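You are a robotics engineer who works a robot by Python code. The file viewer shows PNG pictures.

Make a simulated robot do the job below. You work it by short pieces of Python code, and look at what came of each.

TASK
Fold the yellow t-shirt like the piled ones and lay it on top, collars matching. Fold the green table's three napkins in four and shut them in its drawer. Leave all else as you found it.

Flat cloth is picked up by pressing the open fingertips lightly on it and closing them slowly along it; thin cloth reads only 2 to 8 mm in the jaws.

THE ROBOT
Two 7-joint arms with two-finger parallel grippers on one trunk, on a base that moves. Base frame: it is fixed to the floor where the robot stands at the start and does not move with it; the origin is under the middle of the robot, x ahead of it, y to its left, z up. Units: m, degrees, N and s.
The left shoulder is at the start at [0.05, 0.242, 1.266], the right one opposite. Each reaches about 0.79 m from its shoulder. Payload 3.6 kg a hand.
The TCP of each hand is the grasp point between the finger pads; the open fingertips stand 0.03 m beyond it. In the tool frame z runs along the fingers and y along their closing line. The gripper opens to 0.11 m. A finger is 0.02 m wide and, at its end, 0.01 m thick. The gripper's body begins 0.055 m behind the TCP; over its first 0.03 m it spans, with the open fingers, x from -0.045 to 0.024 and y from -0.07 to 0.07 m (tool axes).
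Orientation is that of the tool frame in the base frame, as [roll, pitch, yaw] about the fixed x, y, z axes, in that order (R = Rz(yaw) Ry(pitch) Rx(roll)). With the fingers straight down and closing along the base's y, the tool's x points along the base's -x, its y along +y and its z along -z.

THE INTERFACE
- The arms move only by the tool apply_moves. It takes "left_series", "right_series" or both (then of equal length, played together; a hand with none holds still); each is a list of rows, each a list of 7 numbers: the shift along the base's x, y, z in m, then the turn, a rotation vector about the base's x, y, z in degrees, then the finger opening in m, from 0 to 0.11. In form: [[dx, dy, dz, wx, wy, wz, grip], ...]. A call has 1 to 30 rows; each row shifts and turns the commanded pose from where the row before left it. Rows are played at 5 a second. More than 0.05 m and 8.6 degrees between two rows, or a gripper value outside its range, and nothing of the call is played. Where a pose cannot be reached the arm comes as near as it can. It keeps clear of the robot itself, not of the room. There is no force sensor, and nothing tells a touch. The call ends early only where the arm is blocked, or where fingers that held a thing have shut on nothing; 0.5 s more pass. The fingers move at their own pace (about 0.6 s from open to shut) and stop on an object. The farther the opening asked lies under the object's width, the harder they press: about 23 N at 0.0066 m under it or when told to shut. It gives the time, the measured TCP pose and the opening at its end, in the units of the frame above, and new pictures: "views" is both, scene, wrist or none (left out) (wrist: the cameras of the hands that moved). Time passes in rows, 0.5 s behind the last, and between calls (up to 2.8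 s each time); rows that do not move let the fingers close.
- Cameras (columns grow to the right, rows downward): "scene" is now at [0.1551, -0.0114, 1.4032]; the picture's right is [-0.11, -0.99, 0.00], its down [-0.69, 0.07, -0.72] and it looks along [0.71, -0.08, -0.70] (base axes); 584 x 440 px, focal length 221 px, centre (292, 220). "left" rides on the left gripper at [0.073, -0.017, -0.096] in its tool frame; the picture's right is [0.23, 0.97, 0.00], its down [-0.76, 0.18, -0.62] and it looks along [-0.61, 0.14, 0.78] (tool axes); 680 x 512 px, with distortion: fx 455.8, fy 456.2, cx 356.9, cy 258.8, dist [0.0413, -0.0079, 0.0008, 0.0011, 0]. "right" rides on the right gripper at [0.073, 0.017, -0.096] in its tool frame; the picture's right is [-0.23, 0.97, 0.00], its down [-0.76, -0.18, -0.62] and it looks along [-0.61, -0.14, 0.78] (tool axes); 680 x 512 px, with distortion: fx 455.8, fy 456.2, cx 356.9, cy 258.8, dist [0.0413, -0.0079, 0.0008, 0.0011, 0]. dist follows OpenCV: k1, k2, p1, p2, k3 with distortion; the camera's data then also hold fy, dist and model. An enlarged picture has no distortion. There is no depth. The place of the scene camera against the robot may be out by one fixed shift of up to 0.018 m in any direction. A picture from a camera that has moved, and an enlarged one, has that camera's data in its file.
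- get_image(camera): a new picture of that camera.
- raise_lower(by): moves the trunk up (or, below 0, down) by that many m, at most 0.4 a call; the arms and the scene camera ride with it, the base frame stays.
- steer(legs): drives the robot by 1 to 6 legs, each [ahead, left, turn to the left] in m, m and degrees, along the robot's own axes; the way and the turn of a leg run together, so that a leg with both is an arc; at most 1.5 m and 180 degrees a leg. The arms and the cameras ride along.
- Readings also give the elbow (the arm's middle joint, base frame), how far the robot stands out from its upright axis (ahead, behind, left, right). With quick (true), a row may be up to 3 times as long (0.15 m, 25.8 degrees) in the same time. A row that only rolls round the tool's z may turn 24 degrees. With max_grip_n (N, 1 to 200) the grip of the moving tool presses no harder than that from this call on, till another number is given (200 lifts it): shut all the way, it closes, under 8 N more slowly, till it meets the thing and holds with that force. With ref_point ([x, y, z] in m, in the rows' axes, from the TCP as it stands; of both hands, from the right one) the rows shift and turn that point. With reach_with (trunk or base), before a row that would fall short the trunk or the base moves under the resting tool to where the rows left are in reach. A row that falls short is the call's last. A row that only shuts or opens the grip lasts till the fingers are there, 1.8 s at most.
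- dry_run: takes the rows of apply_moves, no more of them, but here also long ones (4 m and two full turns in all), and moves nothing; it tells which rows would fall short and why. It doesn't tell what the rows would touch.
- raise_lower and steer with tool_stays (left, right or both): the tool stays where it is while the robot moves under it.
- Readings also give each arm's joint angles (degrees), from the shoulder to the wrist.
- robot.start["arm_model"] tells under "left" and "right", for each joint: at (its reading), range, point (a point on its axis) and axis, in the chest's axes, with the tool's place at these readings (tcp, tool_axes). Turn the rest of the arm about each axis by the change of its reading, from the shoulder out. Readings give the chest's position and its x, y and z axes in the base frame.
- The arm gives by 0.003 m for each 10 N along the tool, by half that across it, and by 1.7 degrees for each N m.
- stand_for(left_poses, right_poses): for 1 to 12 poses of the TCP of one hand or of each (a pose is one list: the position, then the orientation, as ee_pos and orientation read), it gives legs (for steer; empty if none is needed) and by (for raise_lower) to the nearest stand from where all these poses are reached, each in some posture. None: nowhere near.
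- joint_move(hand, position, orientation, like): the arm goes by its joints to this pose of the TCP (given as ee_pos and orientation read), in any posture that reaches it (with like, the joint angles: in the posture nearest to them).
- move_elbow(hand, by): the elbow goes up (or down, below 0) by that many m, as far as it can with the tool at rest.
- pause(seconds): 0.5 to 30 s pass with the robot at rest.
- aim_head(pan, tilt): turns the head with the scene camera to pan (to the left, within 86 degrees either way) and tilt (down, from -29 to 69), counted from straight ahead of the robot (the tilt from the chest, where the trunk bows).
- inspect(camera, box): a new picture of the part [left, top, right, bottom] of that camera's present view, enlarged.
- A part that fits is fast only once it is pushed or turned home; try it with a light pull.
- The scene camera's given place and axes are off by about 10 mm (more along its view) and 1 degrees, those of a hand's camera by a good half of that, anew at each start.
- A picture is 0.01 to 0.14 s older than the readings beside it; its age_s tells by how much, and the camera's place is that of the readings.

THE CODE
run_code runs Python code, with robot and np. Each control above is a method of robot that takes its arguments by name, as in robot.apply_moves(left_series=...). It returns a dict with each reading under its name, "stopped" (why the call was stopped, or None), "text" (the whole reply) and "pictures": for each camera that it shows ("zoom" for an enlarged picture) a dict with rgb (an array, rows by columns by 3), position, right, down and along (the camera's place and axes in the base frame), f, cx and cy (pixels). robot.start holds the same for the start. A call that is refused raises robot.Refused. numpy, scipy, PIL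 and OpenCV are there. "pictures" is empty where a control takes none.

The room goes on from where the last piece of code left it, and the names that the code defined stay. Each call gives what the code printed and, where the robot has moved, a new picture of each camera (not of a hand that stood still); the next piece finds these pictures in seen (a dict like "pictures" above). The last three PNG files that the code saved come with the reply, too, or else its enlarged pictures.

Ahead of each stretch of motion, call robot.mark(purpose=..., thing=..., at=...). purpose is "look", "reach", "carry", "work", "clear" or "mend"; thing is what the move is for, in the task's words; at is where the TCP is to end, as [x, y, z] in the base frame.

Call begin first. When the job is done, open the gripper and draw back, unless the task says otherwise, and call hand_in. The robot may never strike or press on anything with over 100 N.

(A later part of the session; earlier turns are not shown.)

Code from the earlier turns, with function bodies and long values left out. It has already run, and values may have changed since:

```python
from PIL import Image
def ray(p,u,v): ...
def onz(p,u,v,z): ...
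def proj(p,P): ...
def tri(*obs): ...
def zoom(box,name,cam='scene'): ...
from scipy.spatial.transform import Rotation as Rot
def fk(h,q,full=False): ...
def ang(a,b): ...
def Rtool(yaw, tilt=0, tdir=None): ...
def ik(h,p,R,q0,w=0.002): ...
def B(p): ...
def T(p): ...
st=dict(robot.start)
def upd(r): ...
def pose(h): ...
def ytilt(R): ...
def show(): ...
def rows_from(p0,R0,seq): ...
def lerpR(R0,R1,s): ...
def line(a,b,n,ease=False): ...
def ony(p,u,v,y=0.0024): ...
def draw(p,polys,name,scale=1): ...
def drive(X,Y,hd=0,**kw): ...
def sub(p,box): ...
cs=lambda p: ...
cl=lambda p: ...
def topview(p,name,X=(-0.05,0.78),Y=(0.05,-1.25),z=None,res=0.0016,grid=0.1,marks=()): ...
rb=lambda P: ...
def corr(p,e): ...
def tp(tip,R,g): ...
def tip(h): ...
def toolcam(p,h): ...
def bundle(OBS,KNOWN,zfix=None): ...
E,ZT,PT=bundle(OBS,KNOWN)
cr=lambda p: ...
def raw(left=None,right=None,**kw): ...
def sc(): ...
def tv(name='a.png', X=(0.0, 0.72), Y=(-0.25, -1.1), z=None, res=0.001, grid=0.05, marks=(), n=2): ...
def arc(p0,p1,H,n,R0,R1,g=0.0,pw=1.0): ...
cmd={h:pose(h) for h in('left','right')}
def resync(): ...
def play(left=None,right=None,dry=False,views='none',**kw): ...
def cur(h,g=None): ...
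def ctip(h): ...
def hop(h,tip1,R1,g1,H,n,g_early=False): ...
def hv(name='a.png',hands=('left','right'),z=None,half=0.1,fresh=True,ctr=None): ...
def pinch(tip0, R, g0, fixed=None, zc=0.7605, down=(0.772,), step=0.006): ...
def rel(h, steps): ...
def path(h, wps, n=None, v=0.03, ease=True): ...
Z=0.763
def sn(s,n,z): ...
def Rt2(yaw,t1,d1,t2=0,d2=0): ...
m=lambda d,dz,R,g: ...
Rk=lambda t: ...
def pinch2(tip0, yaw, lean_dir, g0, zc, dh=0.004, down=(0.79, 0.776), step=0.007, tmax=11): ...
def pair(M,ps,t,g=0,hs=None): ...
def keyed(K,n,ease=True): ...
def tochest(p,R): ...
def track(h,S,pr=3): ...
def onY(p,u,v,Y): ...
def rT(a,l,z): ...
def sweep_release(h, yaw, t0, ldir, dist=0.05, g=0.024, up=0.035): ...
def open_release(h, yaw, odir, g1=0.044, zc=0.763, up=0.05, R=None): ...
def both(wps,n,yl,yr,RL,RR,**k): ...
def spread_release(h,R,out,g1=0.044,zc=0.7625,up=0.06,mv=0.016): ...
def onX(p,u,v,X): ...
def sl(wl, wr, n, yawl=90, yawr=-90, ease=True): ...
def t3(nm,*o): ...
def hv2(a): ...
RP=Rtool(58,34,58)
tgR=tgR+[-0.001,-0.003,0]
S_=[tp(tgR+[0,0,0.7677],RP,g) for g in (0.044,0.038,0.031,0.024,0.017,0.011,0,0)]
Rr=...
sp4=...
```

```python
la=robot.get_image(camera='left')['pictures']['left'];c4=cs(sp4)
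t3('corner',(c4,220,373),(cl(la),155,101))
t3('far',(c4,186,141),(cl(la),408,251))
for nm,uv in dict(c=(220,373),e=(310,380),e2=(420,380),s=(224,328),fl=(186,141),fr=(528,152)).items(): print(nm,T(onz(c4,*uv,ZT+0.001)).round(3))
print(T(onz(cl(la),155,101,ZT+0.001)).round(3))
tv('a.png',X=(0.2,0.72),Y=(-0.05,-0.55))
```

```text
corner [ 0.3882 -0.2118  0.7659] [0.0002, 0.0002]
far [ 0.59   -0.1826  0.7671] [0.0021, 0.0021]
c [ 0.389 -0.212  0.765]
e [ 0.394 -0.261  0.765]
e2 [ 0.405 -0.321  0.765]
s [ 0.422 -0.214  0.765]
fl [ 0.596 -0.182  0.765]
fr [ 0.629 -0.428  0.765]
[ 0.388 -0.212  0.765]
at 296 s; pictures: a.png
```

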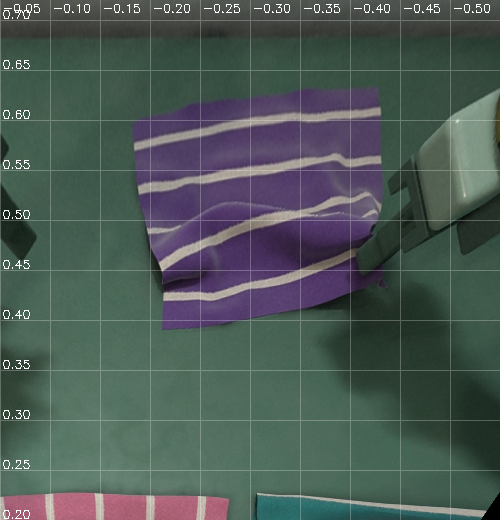

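```python
tgL=np.array([0.388,-0.212,0])+0.039*hv2(-44)
for t in (5,8,11,14):
    RLp=Rtool(135,t,-45)
    L=path('left',[(tgL+[-0.003,0.02,0.805],RLp,0.044),(tgL+[0,0,0.778],RLp,0.044)],n=8)+[tp(tgL+[0,0,0.767],RLp,0.044),tp(tgL+[0,0,0.7615],RLp,0.044)]
    if play(left=L,dry=True): break
print(t,tgL)
Rr=path('right',[([0.428,-0.39,0.787],Rtool(34,15,35),0)],n=8)
robot.mark(purpose='reach',thing='purple napkin',at=list(B(tgL+[0,0,0.762])))
play(left=L,right=Rr);print(tip('left').round(4));show()
hv('a.png',hands=('left',),z=ZT+0.001,half=0.08)
```

```text
left hand would fall short: row 8 (row 8: joint 2 at its end (1 is at the shoulder); short by 0.014 m and 0.0 degrees; the last pose is in reach with the trunk moved by -0.15 m; with reach_with the robot looks for a place from which the rows are in reach)
every row is in reach
8 [ 0.4161 -0.2391  0.    ]
[ 0.4157 -0.2397  0.7638]
t 298.1 stopped None | robot T [-0.2094 -0.2204] 11.8 chest T [-0.1033 -0.198   1.049 ] bow 17.3 trunk [-0.162, 0.601] [0.66, 0.31, 0.31, 0.56]
left tcp [ 0.4127 -0.2367  0.7935] tip [ 0.4157 -0.2397  0.7638] (np.float64(134.8), np.float64(8.2), np.float64(-45.0)) grip 0.044 q [97.3, -21.8, -83.1, 33.6, 105.3, -95.7, 27.0] elbow [ 0.1652 -0.0406  0.9981]
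right tcp [ 0.4213 -0.395   0.8173] tip [ 0.4278 -0.3903  0.7884] (np.float64(34.0), np.float64(15.4), np.float64(36.0)) grip 0.0022 q [113.3, 59.2, -105.6, 103.5, -116.7, 76.4, 1.9] elbow [ 0.1957 -0.6414  1.0551]
at 298 s; pictures: scene, right, left, a.png
```

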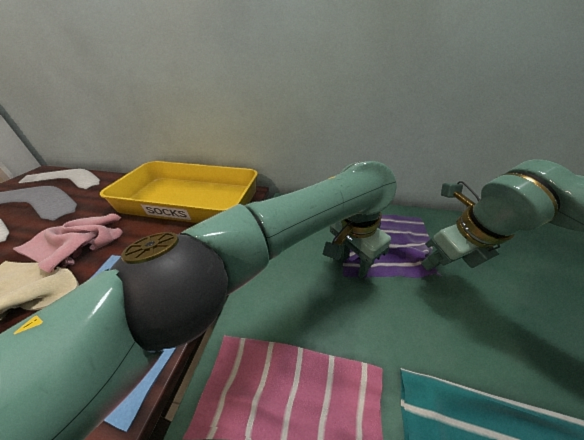

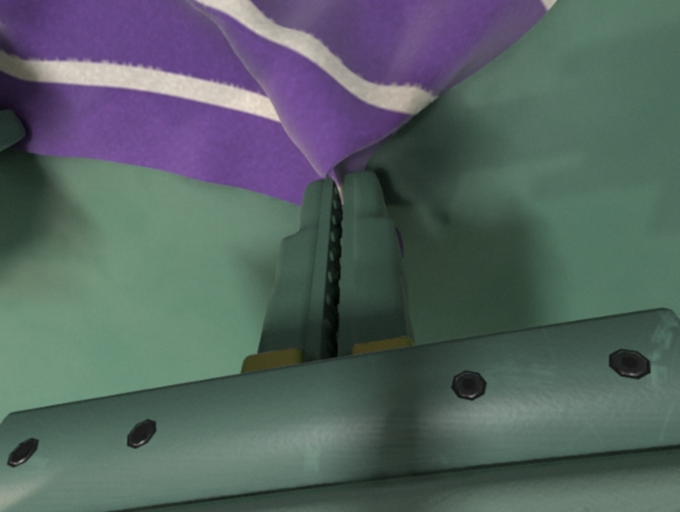

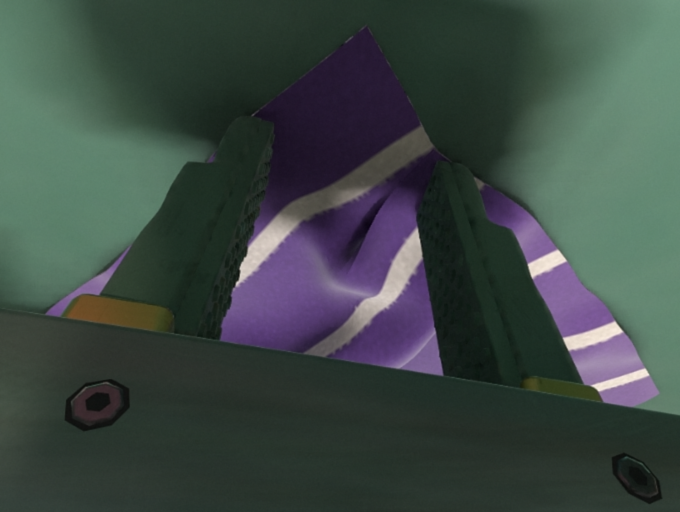

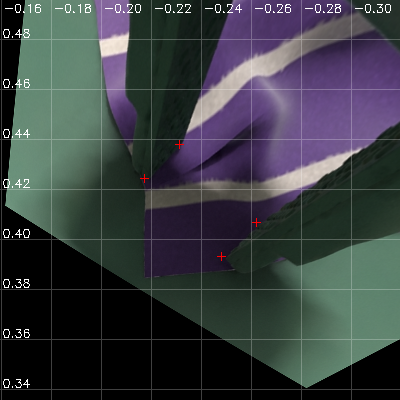

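```python
lz=zoom([300,90,540,290],'a.png','left');zoom([325,240,405,300],'b.png')
```

```text
at 298 s; pictures: a.png, b.png
```

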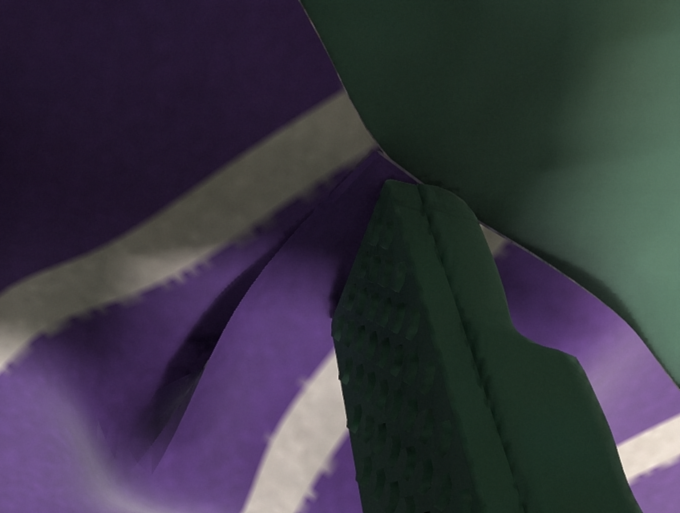

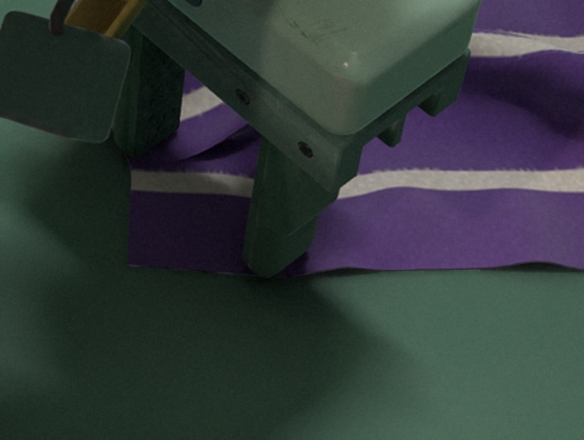

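```python
S_=[tp(tgL+[0,0,0.7612],RLp,g) for g in (0.036,0.028,0.02,0.011,0)]
play(left=S_);print(st['left_grip_width'],tip('left').round(4))
yl,yr=-0.125,-0.292
def sl2(wl,wr,n,RLf,RRf,ease=True):
    return (path('left',[([x,y,Z+h],R_,0) for (x,y,h),R_ in zip(wl,RLf)],n=n,ease=ease),path('right',[([x,y,Z+h],R_,0) for (x,y,h),R_ in zip(wr,RRf)],n=n,ease=ease))
RLv=Rtool(138,4,-45);RRv=Rtool(32,20,32)
L,Rr=sl2([(0.408,-0.225,0.04),(0.36,-0.17,0.17),(0.30,yl,0.275)],[(0.418,-0.388,0.046),(0.365,-0.335,0.175),(0.305,yr,0.278)],14,[RLp,RLv,RLv],[RRv]*3)
ok=play(left=L,right=Rr,dry=True)
if ok and st['left_grip_width']>0.001:
    robot.mark(purpose='work',thing='purple napkin',at=list(B([0.30,yl,Z+0.275])))
    play(left=L,right=Rr);show();sa=zoom([200,80,460,330],'a.png')
```

```text
0.0022 [ 0.4155 -0.2404  0.7638]
every row is in reach
t 303.8 stopped None | robot T [-0.2094 -0.2204] 11.8 chest T [-0.1028 -0.1978  1.0492] bow 17.3 trunk [-0.162, 0.601] [0.57, 0.31, 0.33, 0.52]
left tcp [ 0.2983 -0.1237  1.0678] tip [ 0.2999 -0.1252  1.0379] (np.float64(137.9), np.float64(4.2), np.float64(-43.0)) grip 0.0022 q [130.2, 8.9, -80.9, 79.7, 154.6, -127.3, 66.7] elbow [0.1416 0.1196 1.1699]
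right tcp [ 0.2963 -0.2971  1.0701] tip [ 0.3049 -0.2916  1.0419] (np.float64(32.2), np.float64(19.9), np.float64(32.0)) grip 0.0022 q [143.7, 49.3, -91.4, 118.3, -106.1, 107.5, 15.9] elbow [ 0.1867 -0.6072  1.1771]
at 304 s; pictures: scene, right, left, a.png
```

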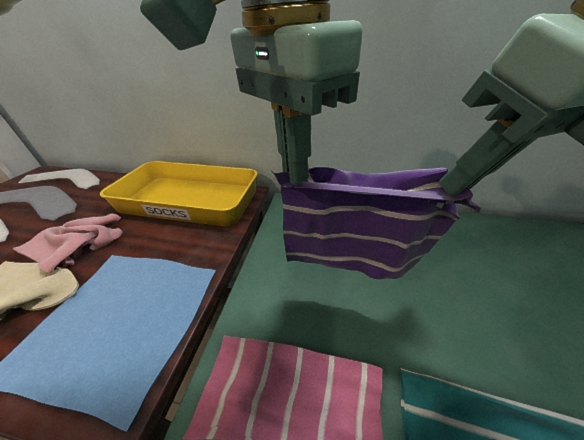

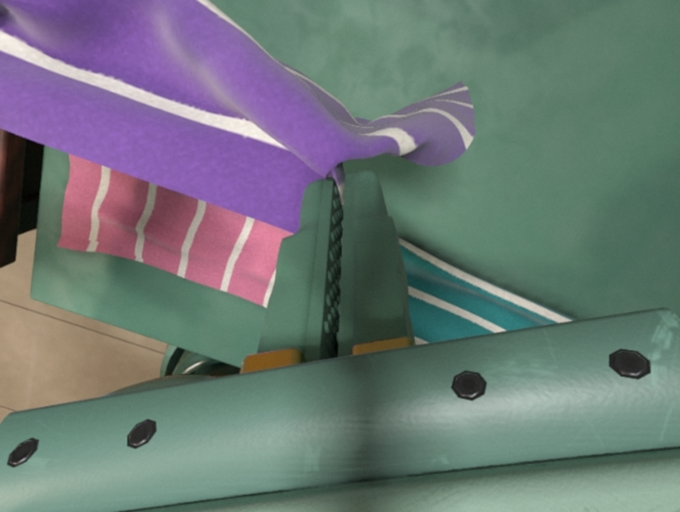

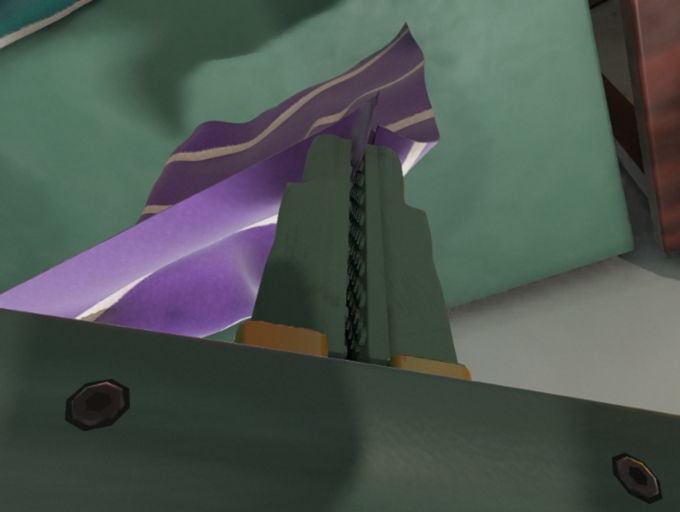

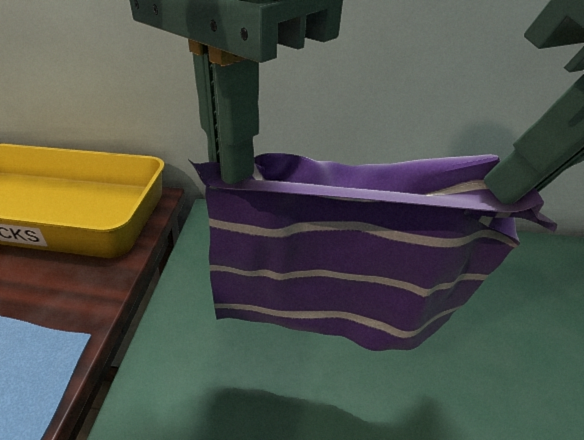

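```python
la=robot.get_image(camera='left')['pictures']['left'];ra=robot.get_image(camera='right')['pictures']['right']
t3('LL',(cs(sa),217,318),(cl(la),406,22))
t3('LR',(cs(sa),462,312),(cr(ra),467,83))
t3('LR',(cs(sa),445,325),(cr(ra),467,83))
t3('Lm',(cs(sa),412,349),(cl(la),200,125))
t3('UL',(cs(sa),190,160),(cl(la),378,92))
t3('s2L',(cs(sa),209,222),(cl(la),435,112))
```

```text
LL [ 0.3168 -0.1094  0.8729] [0.0003, 0.0003]
LR [ 0.363  -0.3363  0.8786] [0.0012, 0.0012]
LR [ 0.3669 -0.3357  0.8515] [0.0033, 0.0033]
Lm [ 0.3188 -0.2792  0.8558] [0.0138, 0.0138]
UL [ 0.2752 -0.1058  1.0598] [0.0001, 0.0001]
s2L [ 0.3202 -0.1044  0.9836] [0.0004, 0.0004]
at 305 s; pictures: none, as the robot has not moved
```

```python
w=[(0.255,0.215),(0.235,0.175),(0.255,0.15),(0.33,0.115),(0.405,0.082),(0.425,0.068)]
L,Rr=sl2([(x,yl,h) for x,h in w],[(x+0.002,yr,h+0.003) for x,h in w],18,[RLv]*6,[Rtool(34,14,32)]*6)
if play(left=L,right=Rr,dry=True):
    play(left=L,right=Rr);show();tv('a.png',X=(0.15,0.55),Y=(0.02,-0.48));zoom([240,210,440,360],'b.png')
```

```text
every row is in reach
t 309.2 stopped None | robot T [-0.2094 -0.2204] 11.8 chest T [-0.1026 -0.1977  1.0483] bow 17.4 trunk [-0.162, 0.601] [0.7, 0.31, 0.3, 0.5]
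left tcp [ 0.4238 -0.1247  0.8609] tip [ 0.4252 -0.1263  0.831 ] (np.float64(137.9), np.float64(4.1), np.float64(-48.0)) grip 0.0022 q [103.3, -4.6, -79.0, 49.3, 116.5, -112.0, 35.6] elbow [0.1787 0.0527 1.027 ]
right tcp [ 0.4208 -0.2952  0.864 ] tip [ 0.4269 -0.2913  0.8349] (np.float64(34.0), np.float64(13.9), np.float64(33.0)) grip 0.0022 q [117.7, 43.6, -103.0, 99.8, -116.3, 85.0, 9.9] elbow [ 0.2418 -0.5712  1.0808]
at 309 s; pictures: scene, right, left, a.png, b.png
```

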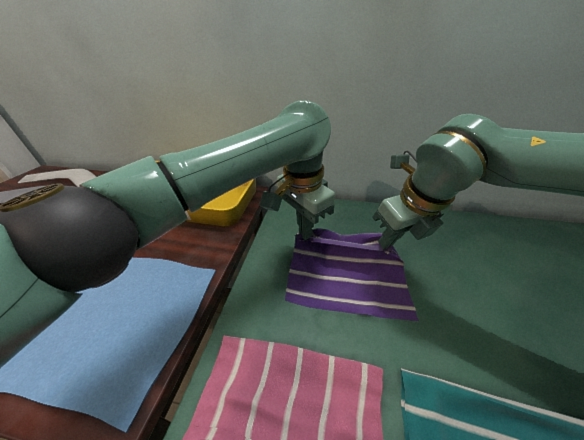

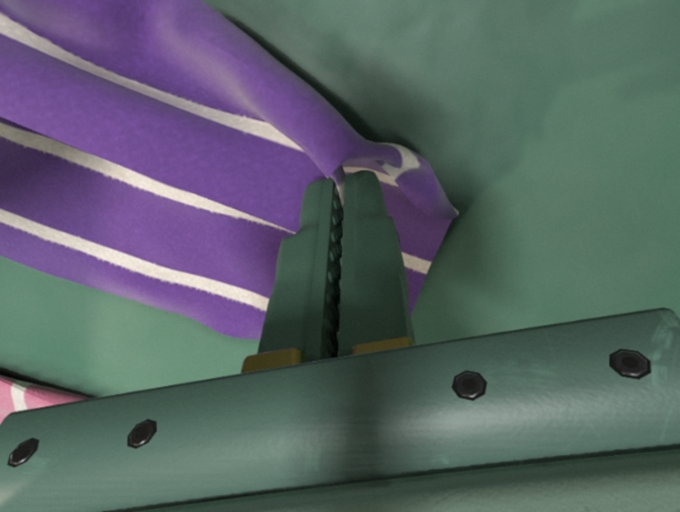

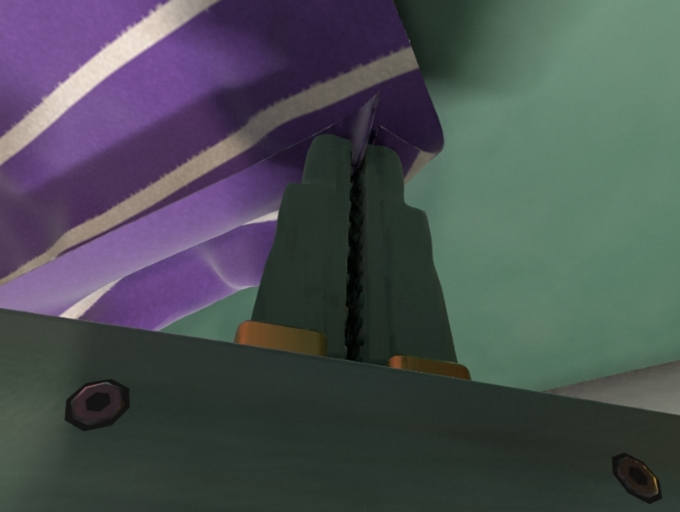

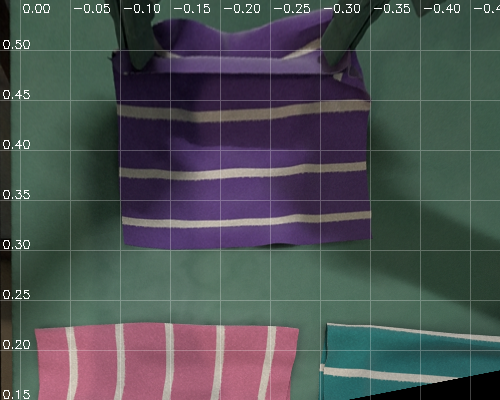

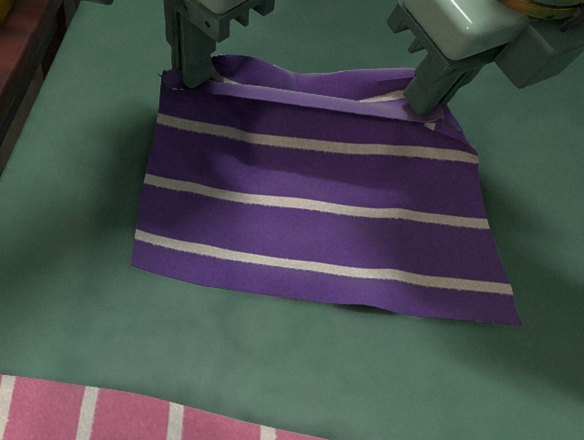

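```python
RL2=Rtool(137,7,-45);RR2=Rtool(30,25,30)
L,Rr=sl2([(0.41,-0.13,0.048),(0.37,-0.137,0.034),(0.331,-0.141,0.012)],[(0.412,-0.296,0.053),(0.374,-0.302,0.039),(0.335,-0.306,0.016)],8,[RLv,RL2,RL2],[Rtool(33,17,32),Rtool(31,21,31),RR2])
if play(left=L,right=Rr,dry=True):
    play(left=L,right=Rr);show();tv('a.png',X=(0.15,0.55),Y=(0.02,-0.48));zoom([240,220,440,370],'b.png');hv('c.png',z=ZT+0.003)
```

```text
every row is in reach
t 311.9 stopped None | robot T [-0.2094 -0.2204] 11.8 chest T [-0.1027 -0.1978  1.0486] bow 17.3 trunk [-0.162, 0.601] [0.6, 0.31, 0.32, 0.55]
left tcp [ 0.3287 -0.1385  0.8038] tip [ 0.3313 -0.141   0.774 ] (np.float64(136.9), np.float64(6.9), np.float64(-44.0)) grip 0.0022 q [96.0, 9.1, -84.6, 86.3, 109.1, -104.5, 54.4] elbow [0.1628 0.126  0.985 ]
right tcp [ 0.3234 -0.312   0.8075] tip [ 0.3342 -0.3055  0.7803] (np.float64(30.1), np.float64(24.9), np.float64(31.0)) grip 0.0022 q [109.7, 56.8, -106.2, 130.2, -142.3, 76.8, 41.1] elbow [ 0.2054 -0.6312  1.043 ]
at 312 s; pictures: scene, right, left, a.png, b.png, c.png
```

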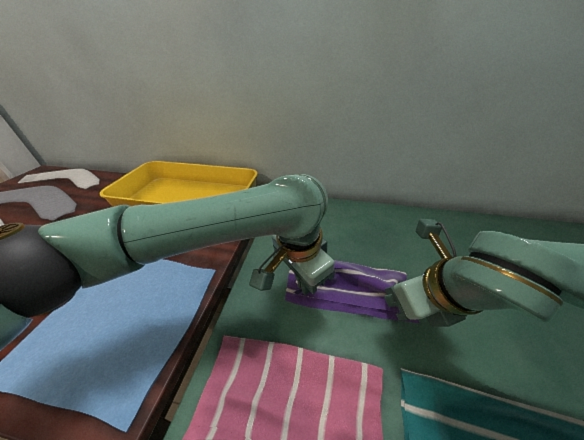

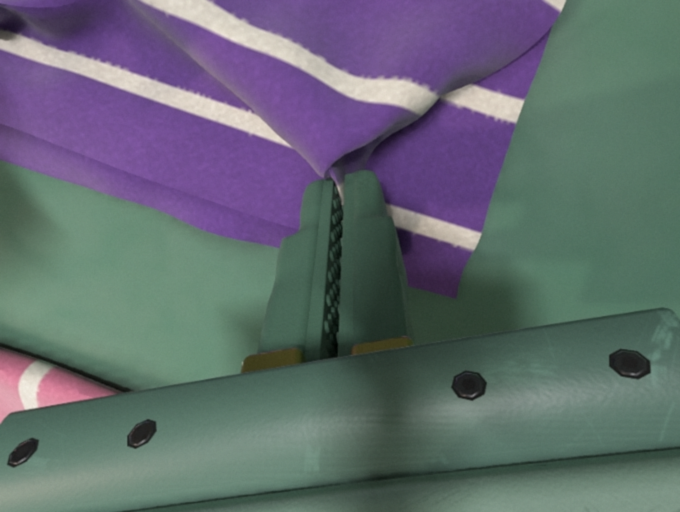

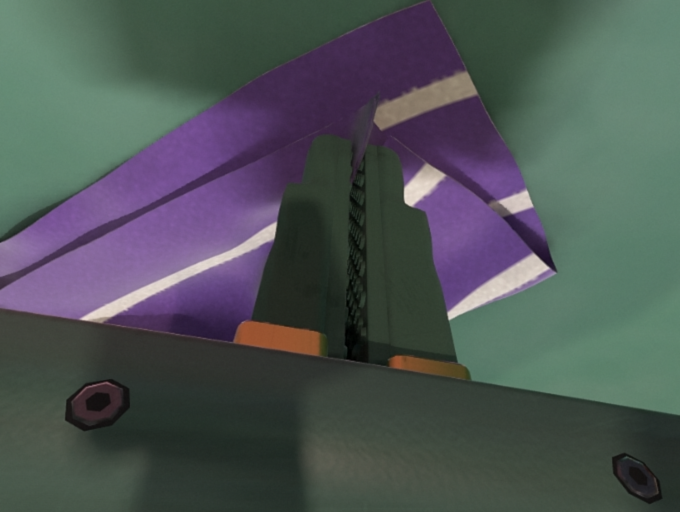

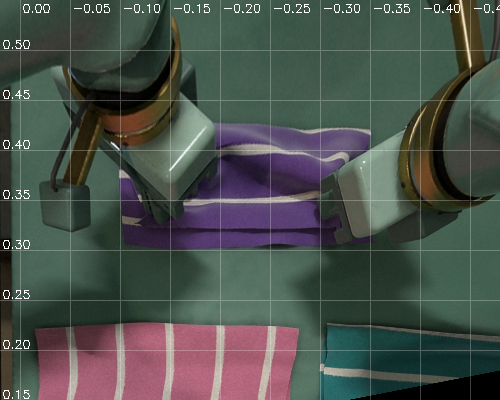

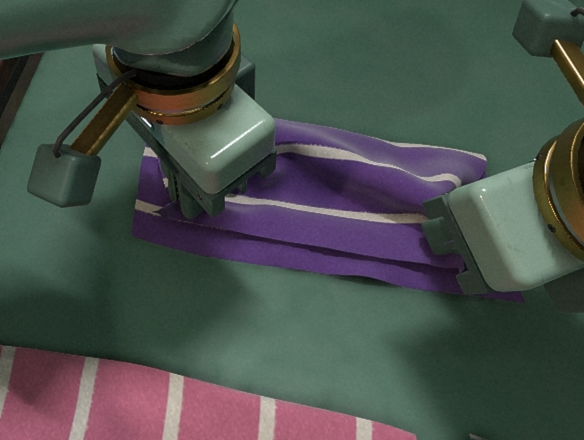

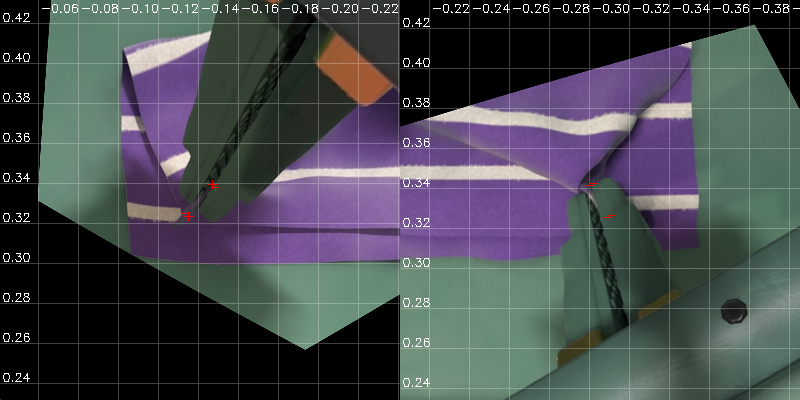

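```python
def spread2(h,R,dx,dy,zc,g1=0.044,up=0.06):
    t=ctip(h);o=[tp([t[0]+dx,t[1],zc+0.003],R,0),tp([t[0]+dx,t[1],zc],R,0)]
    for s in(0.2,0.4,0.6,0.8,1.0): o.append(tp([t[0]+dx,t[1]+dy*s,zc],R,0.003+(g1-0.003)*s))
    p=o[-1][0];return o+[(p+[0,0,0.012],R,g1),(p+[0,0,0.035],R,g1),(p+[0,0,up],R,g1)]
L=spread2('left',RL2,-0.002,0.016,0.7638);Rr=spread2('right',RR2,-0.002,-0.019,0.7686)
robot.mark(purpose='clear',thing='purple napkin',at=list(B(L[-1][0])))
play(left=L[:7],right=Rr[:7]);print(tip('left').round(4),tip('right').round(4))
hv('c.png',z=ZT+0.003);zoom([240,220,440,370],'b.png')
```

```text
[ 0.3295 -0.1255  0.7639] [ 0.3326 -0.3244  0.7699]
at 314 s; pictures: scene, right, left, c.png, b.png
```

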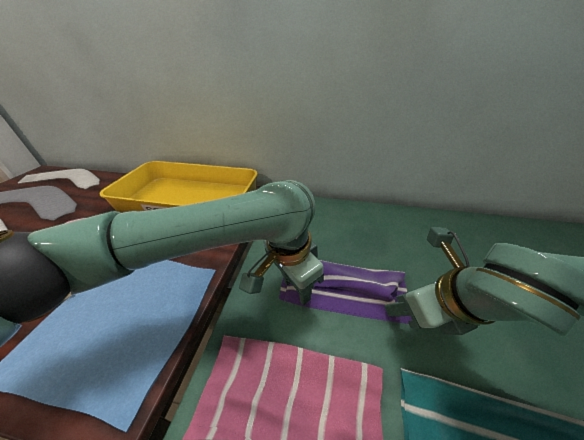

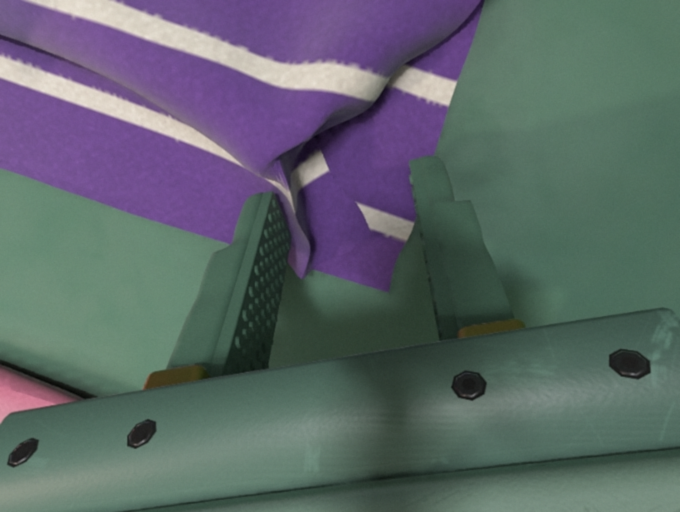

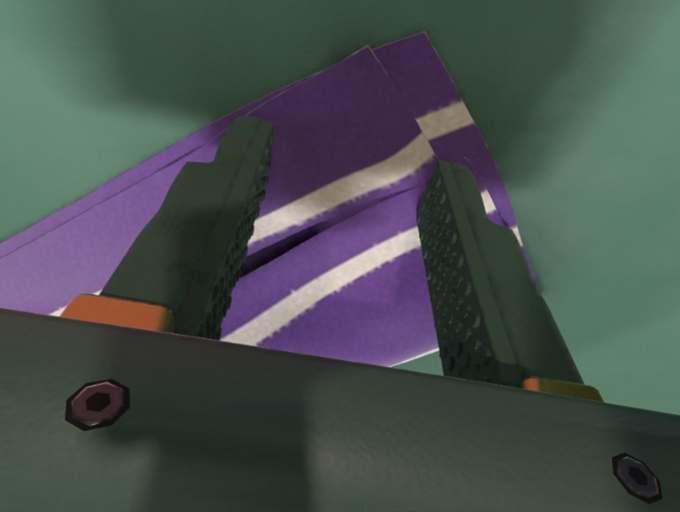

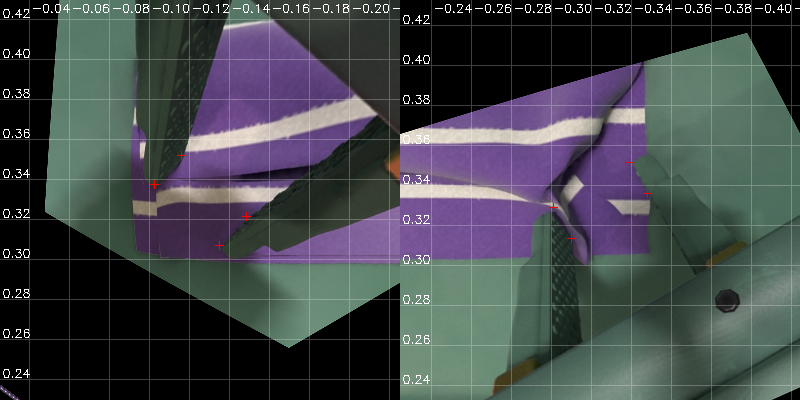

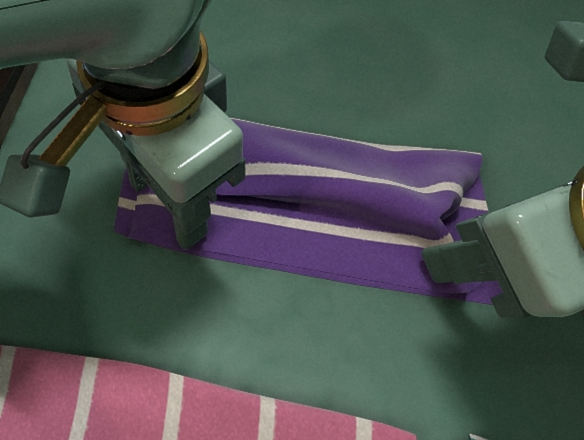

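```python
RS=Rot.from_rotvec(np.radians(6)*hv2(30)).as_matrix()@RR2
t=ctip('right')
Rr=[tp(t+[-0.002,0.004,0.010],lerpR(RR2,RS,0.6),0.044),tp([0.3174,-0.2946,0.780],RS,0.044),tp([0.3174,-0.2946,0.7713],RS,0.044),tp([0.3145,-0.302,0.7713],RS,0.044),tp([0.3115,-0.310,0.7713],RS,0.044),tp([0.3085,-0.318,0.7713],RS,0.044)]
robot.mark(purpose='mend',thing='purple napkin',at=list(B([0.3085,-0.318,0.7713])))
play(right=Rr);print(tip('right').round(4))
hv('c.png',hands=('right',),z=ZT+0.003);zoom([240,220,440,370],'b.png')
```

```text
[ 0.3075 -0.3181  0.7722]
at 315 s; pictures: scene, right, c.png, b.png
```

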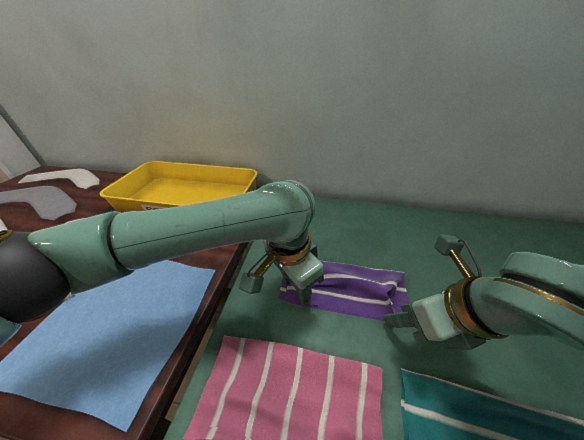

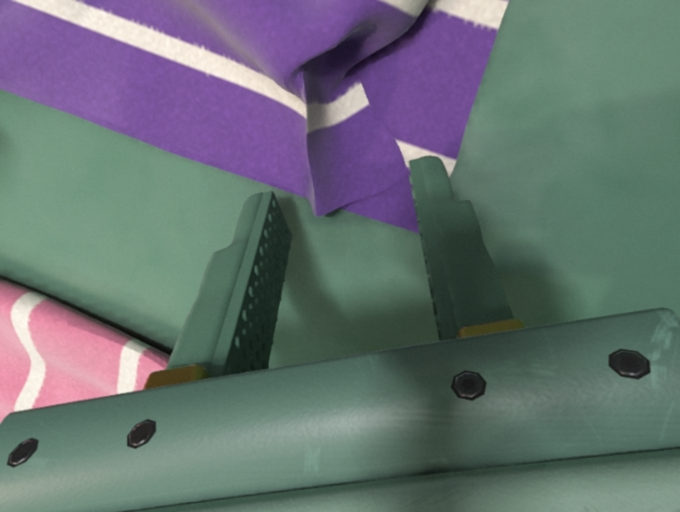

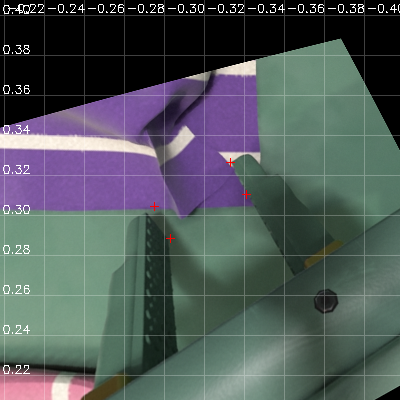

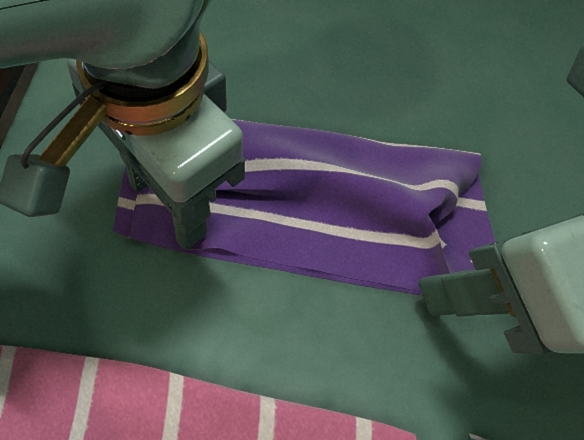

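```python
t=ctip('right');p0=np.array([0.3145,-0.2865,0]);dv=np.array([-0.009,-0.027,0])
Rr=[tp(t+[0.001,0.005,0.012],RS,0.044),tp(p0+[0,-0.004,0.787],RS,0.044),tp(p0+[0,0,0.776],RS,0.044),tp(p0+[0,0,0.7713],RS,0.044),tp(p0+[0,0,0.7713],RS,0.044)]+[tp(p0+dv*s+[0,0,0.7713],RS,0.044) for s in (0.2,0.45,0.72,1)]
play(right=Rr);print(tip('right').round(4))
hv('c.png',hands=('right',),z=ZT+0.003);zoom([240,220,440,370],'b.png')
```

```text
[ 0.3048 -0.3133  0.7725]
at 318 s; pictures: scene, right, c.png, b.png
```

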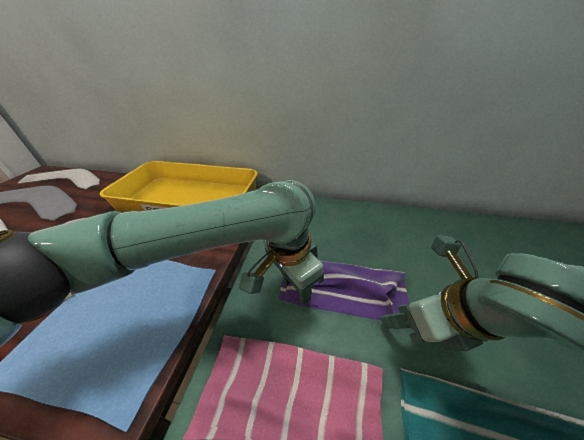

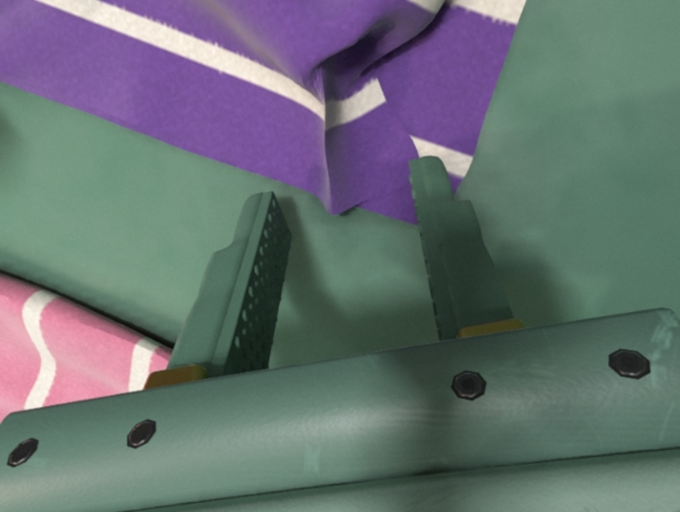

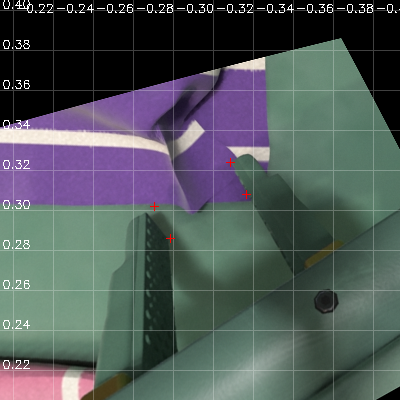

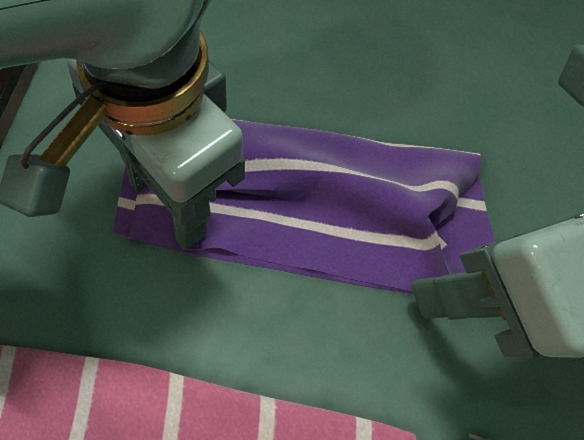

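```python
t=ctip('right')
Rr=[tp(t+[0.001,0.006,0.011],RS,0.044),tp(p0+[0,-0.004,0.784],RS,0.044),tp(p0+[0,0,0.774],RS,0.044),tp(p0+[0,0,0.7672],RS,0.044)]
play(right=Rr);z=tip('right')[2];print(z)
if z>0.7672+0.0022:
    play(right=[tp(p0+dv*s+[0,0,min(0.7680,z-0.0028)],RS,0.044) for s in (0.2,0.45,0.72,1)]);print(tip('right').round(4))
hv('c.png',hands=('right',),z=ZT+0.003);zoom([240,220,440,370],'b.png')
```

```text
0.7697093503148008
[ 0.3048 -0.3126  0.7696]
at 320 s; pictures: scene, c.png, b.png
```

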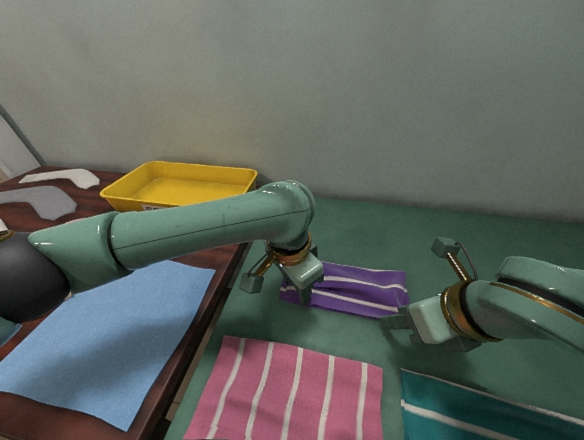

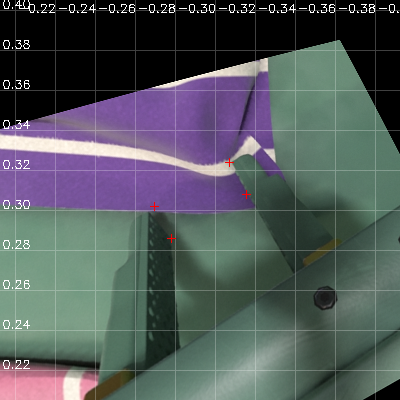

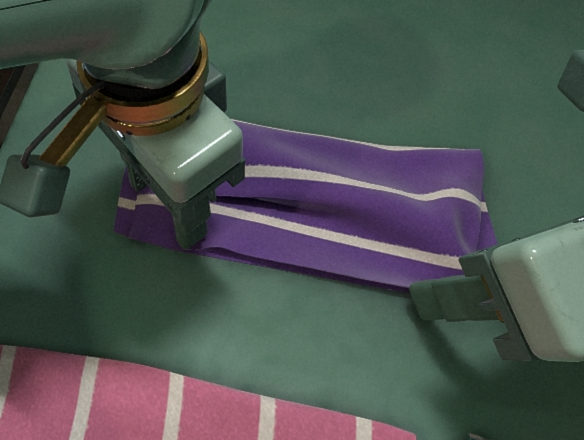

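```python
tl=ctip('left');tr=ctip('right')
L=[tp(tl+[0,0,0.012],RL2,0.044)]
cmd_bak=dict(cmd)
L=path('left',[(tl+[0,0.001,0.02],RL2,0.044),([0.30,-0.06,0.86],Rtool(115,5,-20),0.04),([0.24,0.0,0.90],Rtool(95,10,10),0.04)],n=9)
Rr=path('right',[(tr+[0,0,0.02],RS,0.044),([0.34,-0.28,0.83],Rtool(14,10,20),0.046),([0.355,-0.235,0.835],Rtool(0),0.046)],n=9)
if play(left=L,right=Rr,dry=True):
    robot.mark(purpose='reach',thing='purple napkin',at=list(B([0.363,-0.222,0.763])))
    play(left=L,right=Rr);show();tv('a.png',X=(0.2,0.5),Y=(-0.03,-0.43));hv('b.png',hands=('right',),z=ZT+0.003,half=0.15)
```

```text
every row is in reach
t 322.0 stopped None | robot T [-0.2094 -0.2204] 11.8 chest T [-0.103  -0.1976  1.0491] bow 17.3 trunk [-0.162, 0.601] [0.64, 0.31, 0.47, 0.44]
left tcp [ 0.2353 -0.0013  0.9294] tip [ 0.2405 -0.0003  0.8999] (np.float64(94.9), np.float64(10.1), np.float64(10.0)) grip 0.0411 q [109.6, 36.4, -78.1, 120.9, 131.1, -123.2, 29.6] elbow [0.0948 0.2556 1.061 ]
right tcp [ 0.3537 -0.2339  0.866 ] tip [ 0.3537 -0.2339  0.836 ] (np.float64(0.3), np.float64(0.1), np.float64(90.0)) grip 0.0442 q [116.5, 31.4, -99.9, 98.6, -114.1, 100.8, 46.4] elbow [ 0.2651 -0.509   1.0841]
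at 322 s; pictures: scene, right, left, a.png, b.png
```

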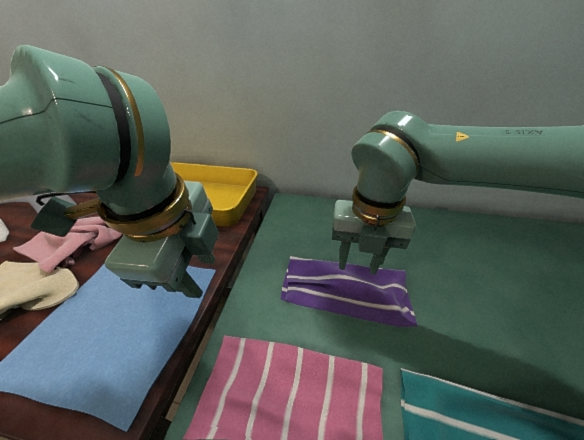

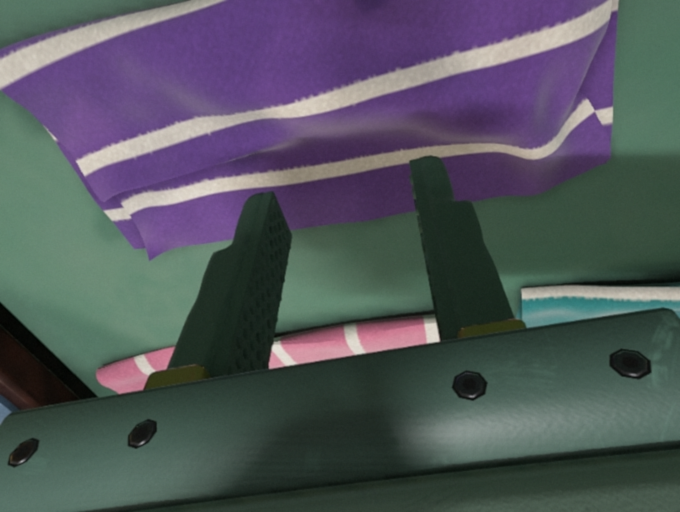

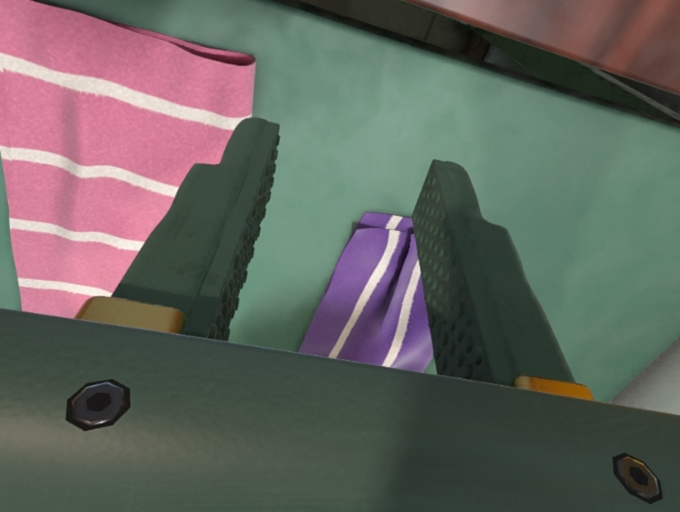

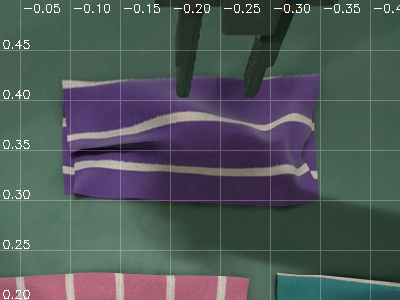

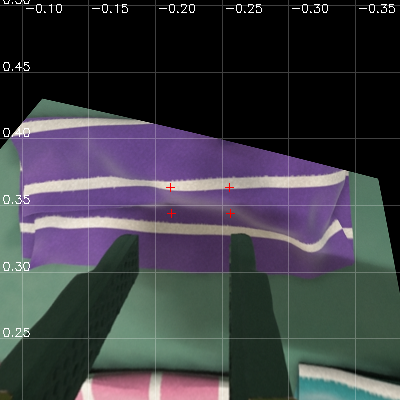

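```python
R0_=Rtool(0);pc=np.array([0.361,-0.2205,0])
Rr=path('right',[(pc+[0,-0.002,0.79],R0_,0.048),(pc+[0,0,0.772],R0_,0.048)],n=3)+[tp(pc+[0,0,0.764],R0_,0.048),tp(pc+[0,0,0.7603],R0_,0.048),tp(pc+[0,0,0.7603],R0_,0.048)]
Rr+=[tp(pc+[0,0,0.7603+0.0001*(i%2)],R0_,g) for i,g in enumerate((0.041,0.034,0.027,0.02,0.012,0,0))]
play(right=Rr);print(tip('right').round(4),st['right_grip_width'])
robot.mark(purpose='work',thing='purple napkin',at=list(B(pc+[0,0,0.81])))
play(right=[tp(pc+[0,0,z],R0_,0) for z in (0.772,0.79,0.81)]);show()
zoom([260,220,440,355],'a.png')
```

```text
[ 0.3602 -0.2201  0.7633] 0.0092
t 326.6 stopped None | robot T [-0.2094 -0.2204] 11.8 chest T [-0.1029 -0.1977  1.0491] bow 17.3 trunk [-0.162, 0.601] [0.65, 0.31, 0.47, 0.43]
left tcp [ 0.2351 -0.0015  0.9289] tip [ 0.2403 -0.0005  0.8994] (np.float64(95.0), np.float64(10.1), np.float64(11.0)) grip 0.0411 q [109.6, 36.3, -78.2, 120.9, 131.1, -123.2, 29.7] elbow [0.0957 0.2555 1.0611]
right tcp [ 0.3602 -0.2202  0.8409] tip [ 0.3601 -0.2202  0.8109] (np.float64(0.3), np.float64(0.2), np.float64(-180.0)) grip 0.0088 q [113.3, 28.4, -100.4, 95.1, -115.4, 98.7, 47.0] elbow [ 0.2702 -0.4927  1.0689]
at 327 s; pictures: scene, right, a.png
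```

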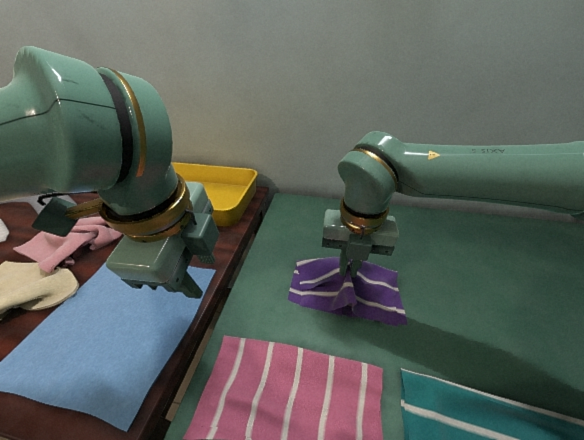

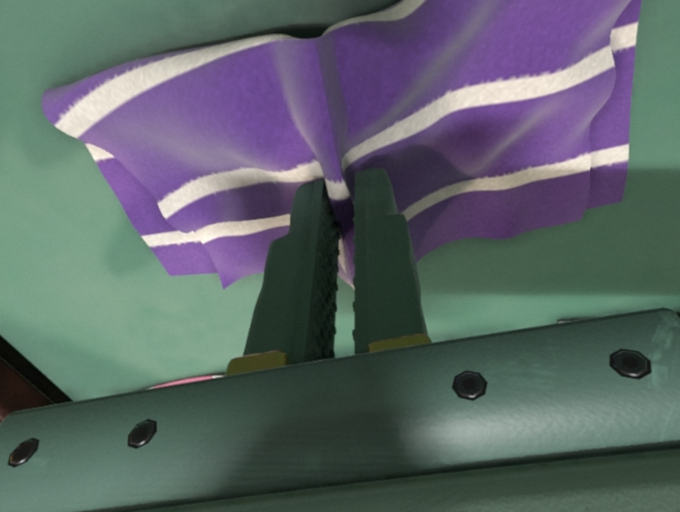

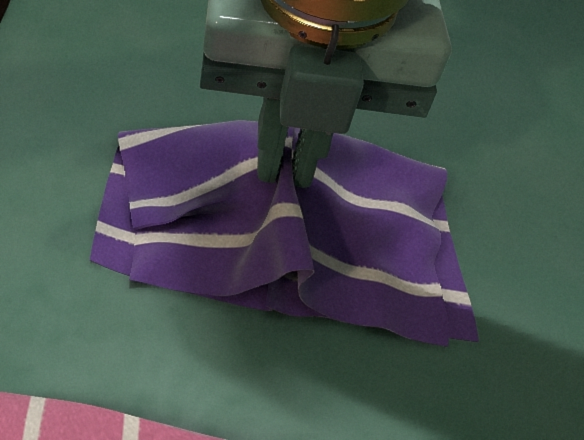

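```python
la=robot.get_image(camera='left')['pictures']['left'];Image.fromarray(la['rgb']).save('a.png')
zoom([315,260,385,330],'b.png');tv('c.png',X=(0.2,0.5),Y=(-0.03,-0.43))
```

```text
at 327 s; pictures: a.png, b.png, c.png
```

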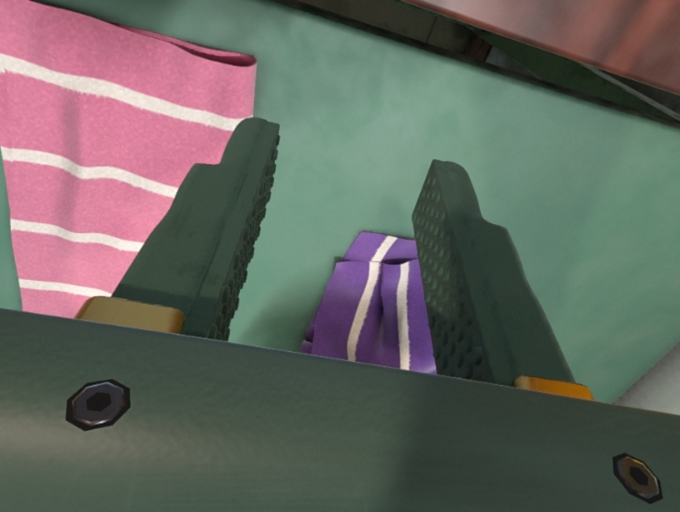

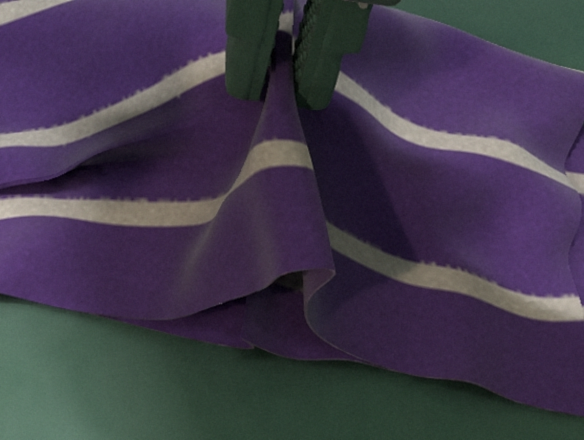

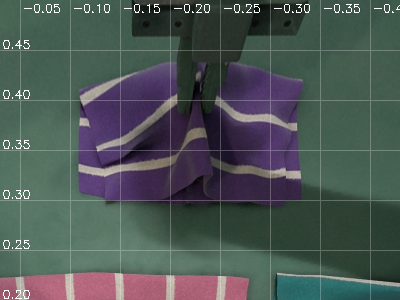

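```python
zoom([270,130,410,300],'a.png','right');zoom([330,240,370,290],'b.png');zoom([280,210,450,380],'c.png','left')
```

```text
at 327 s; pictures: a.png, b.png, c.png
```

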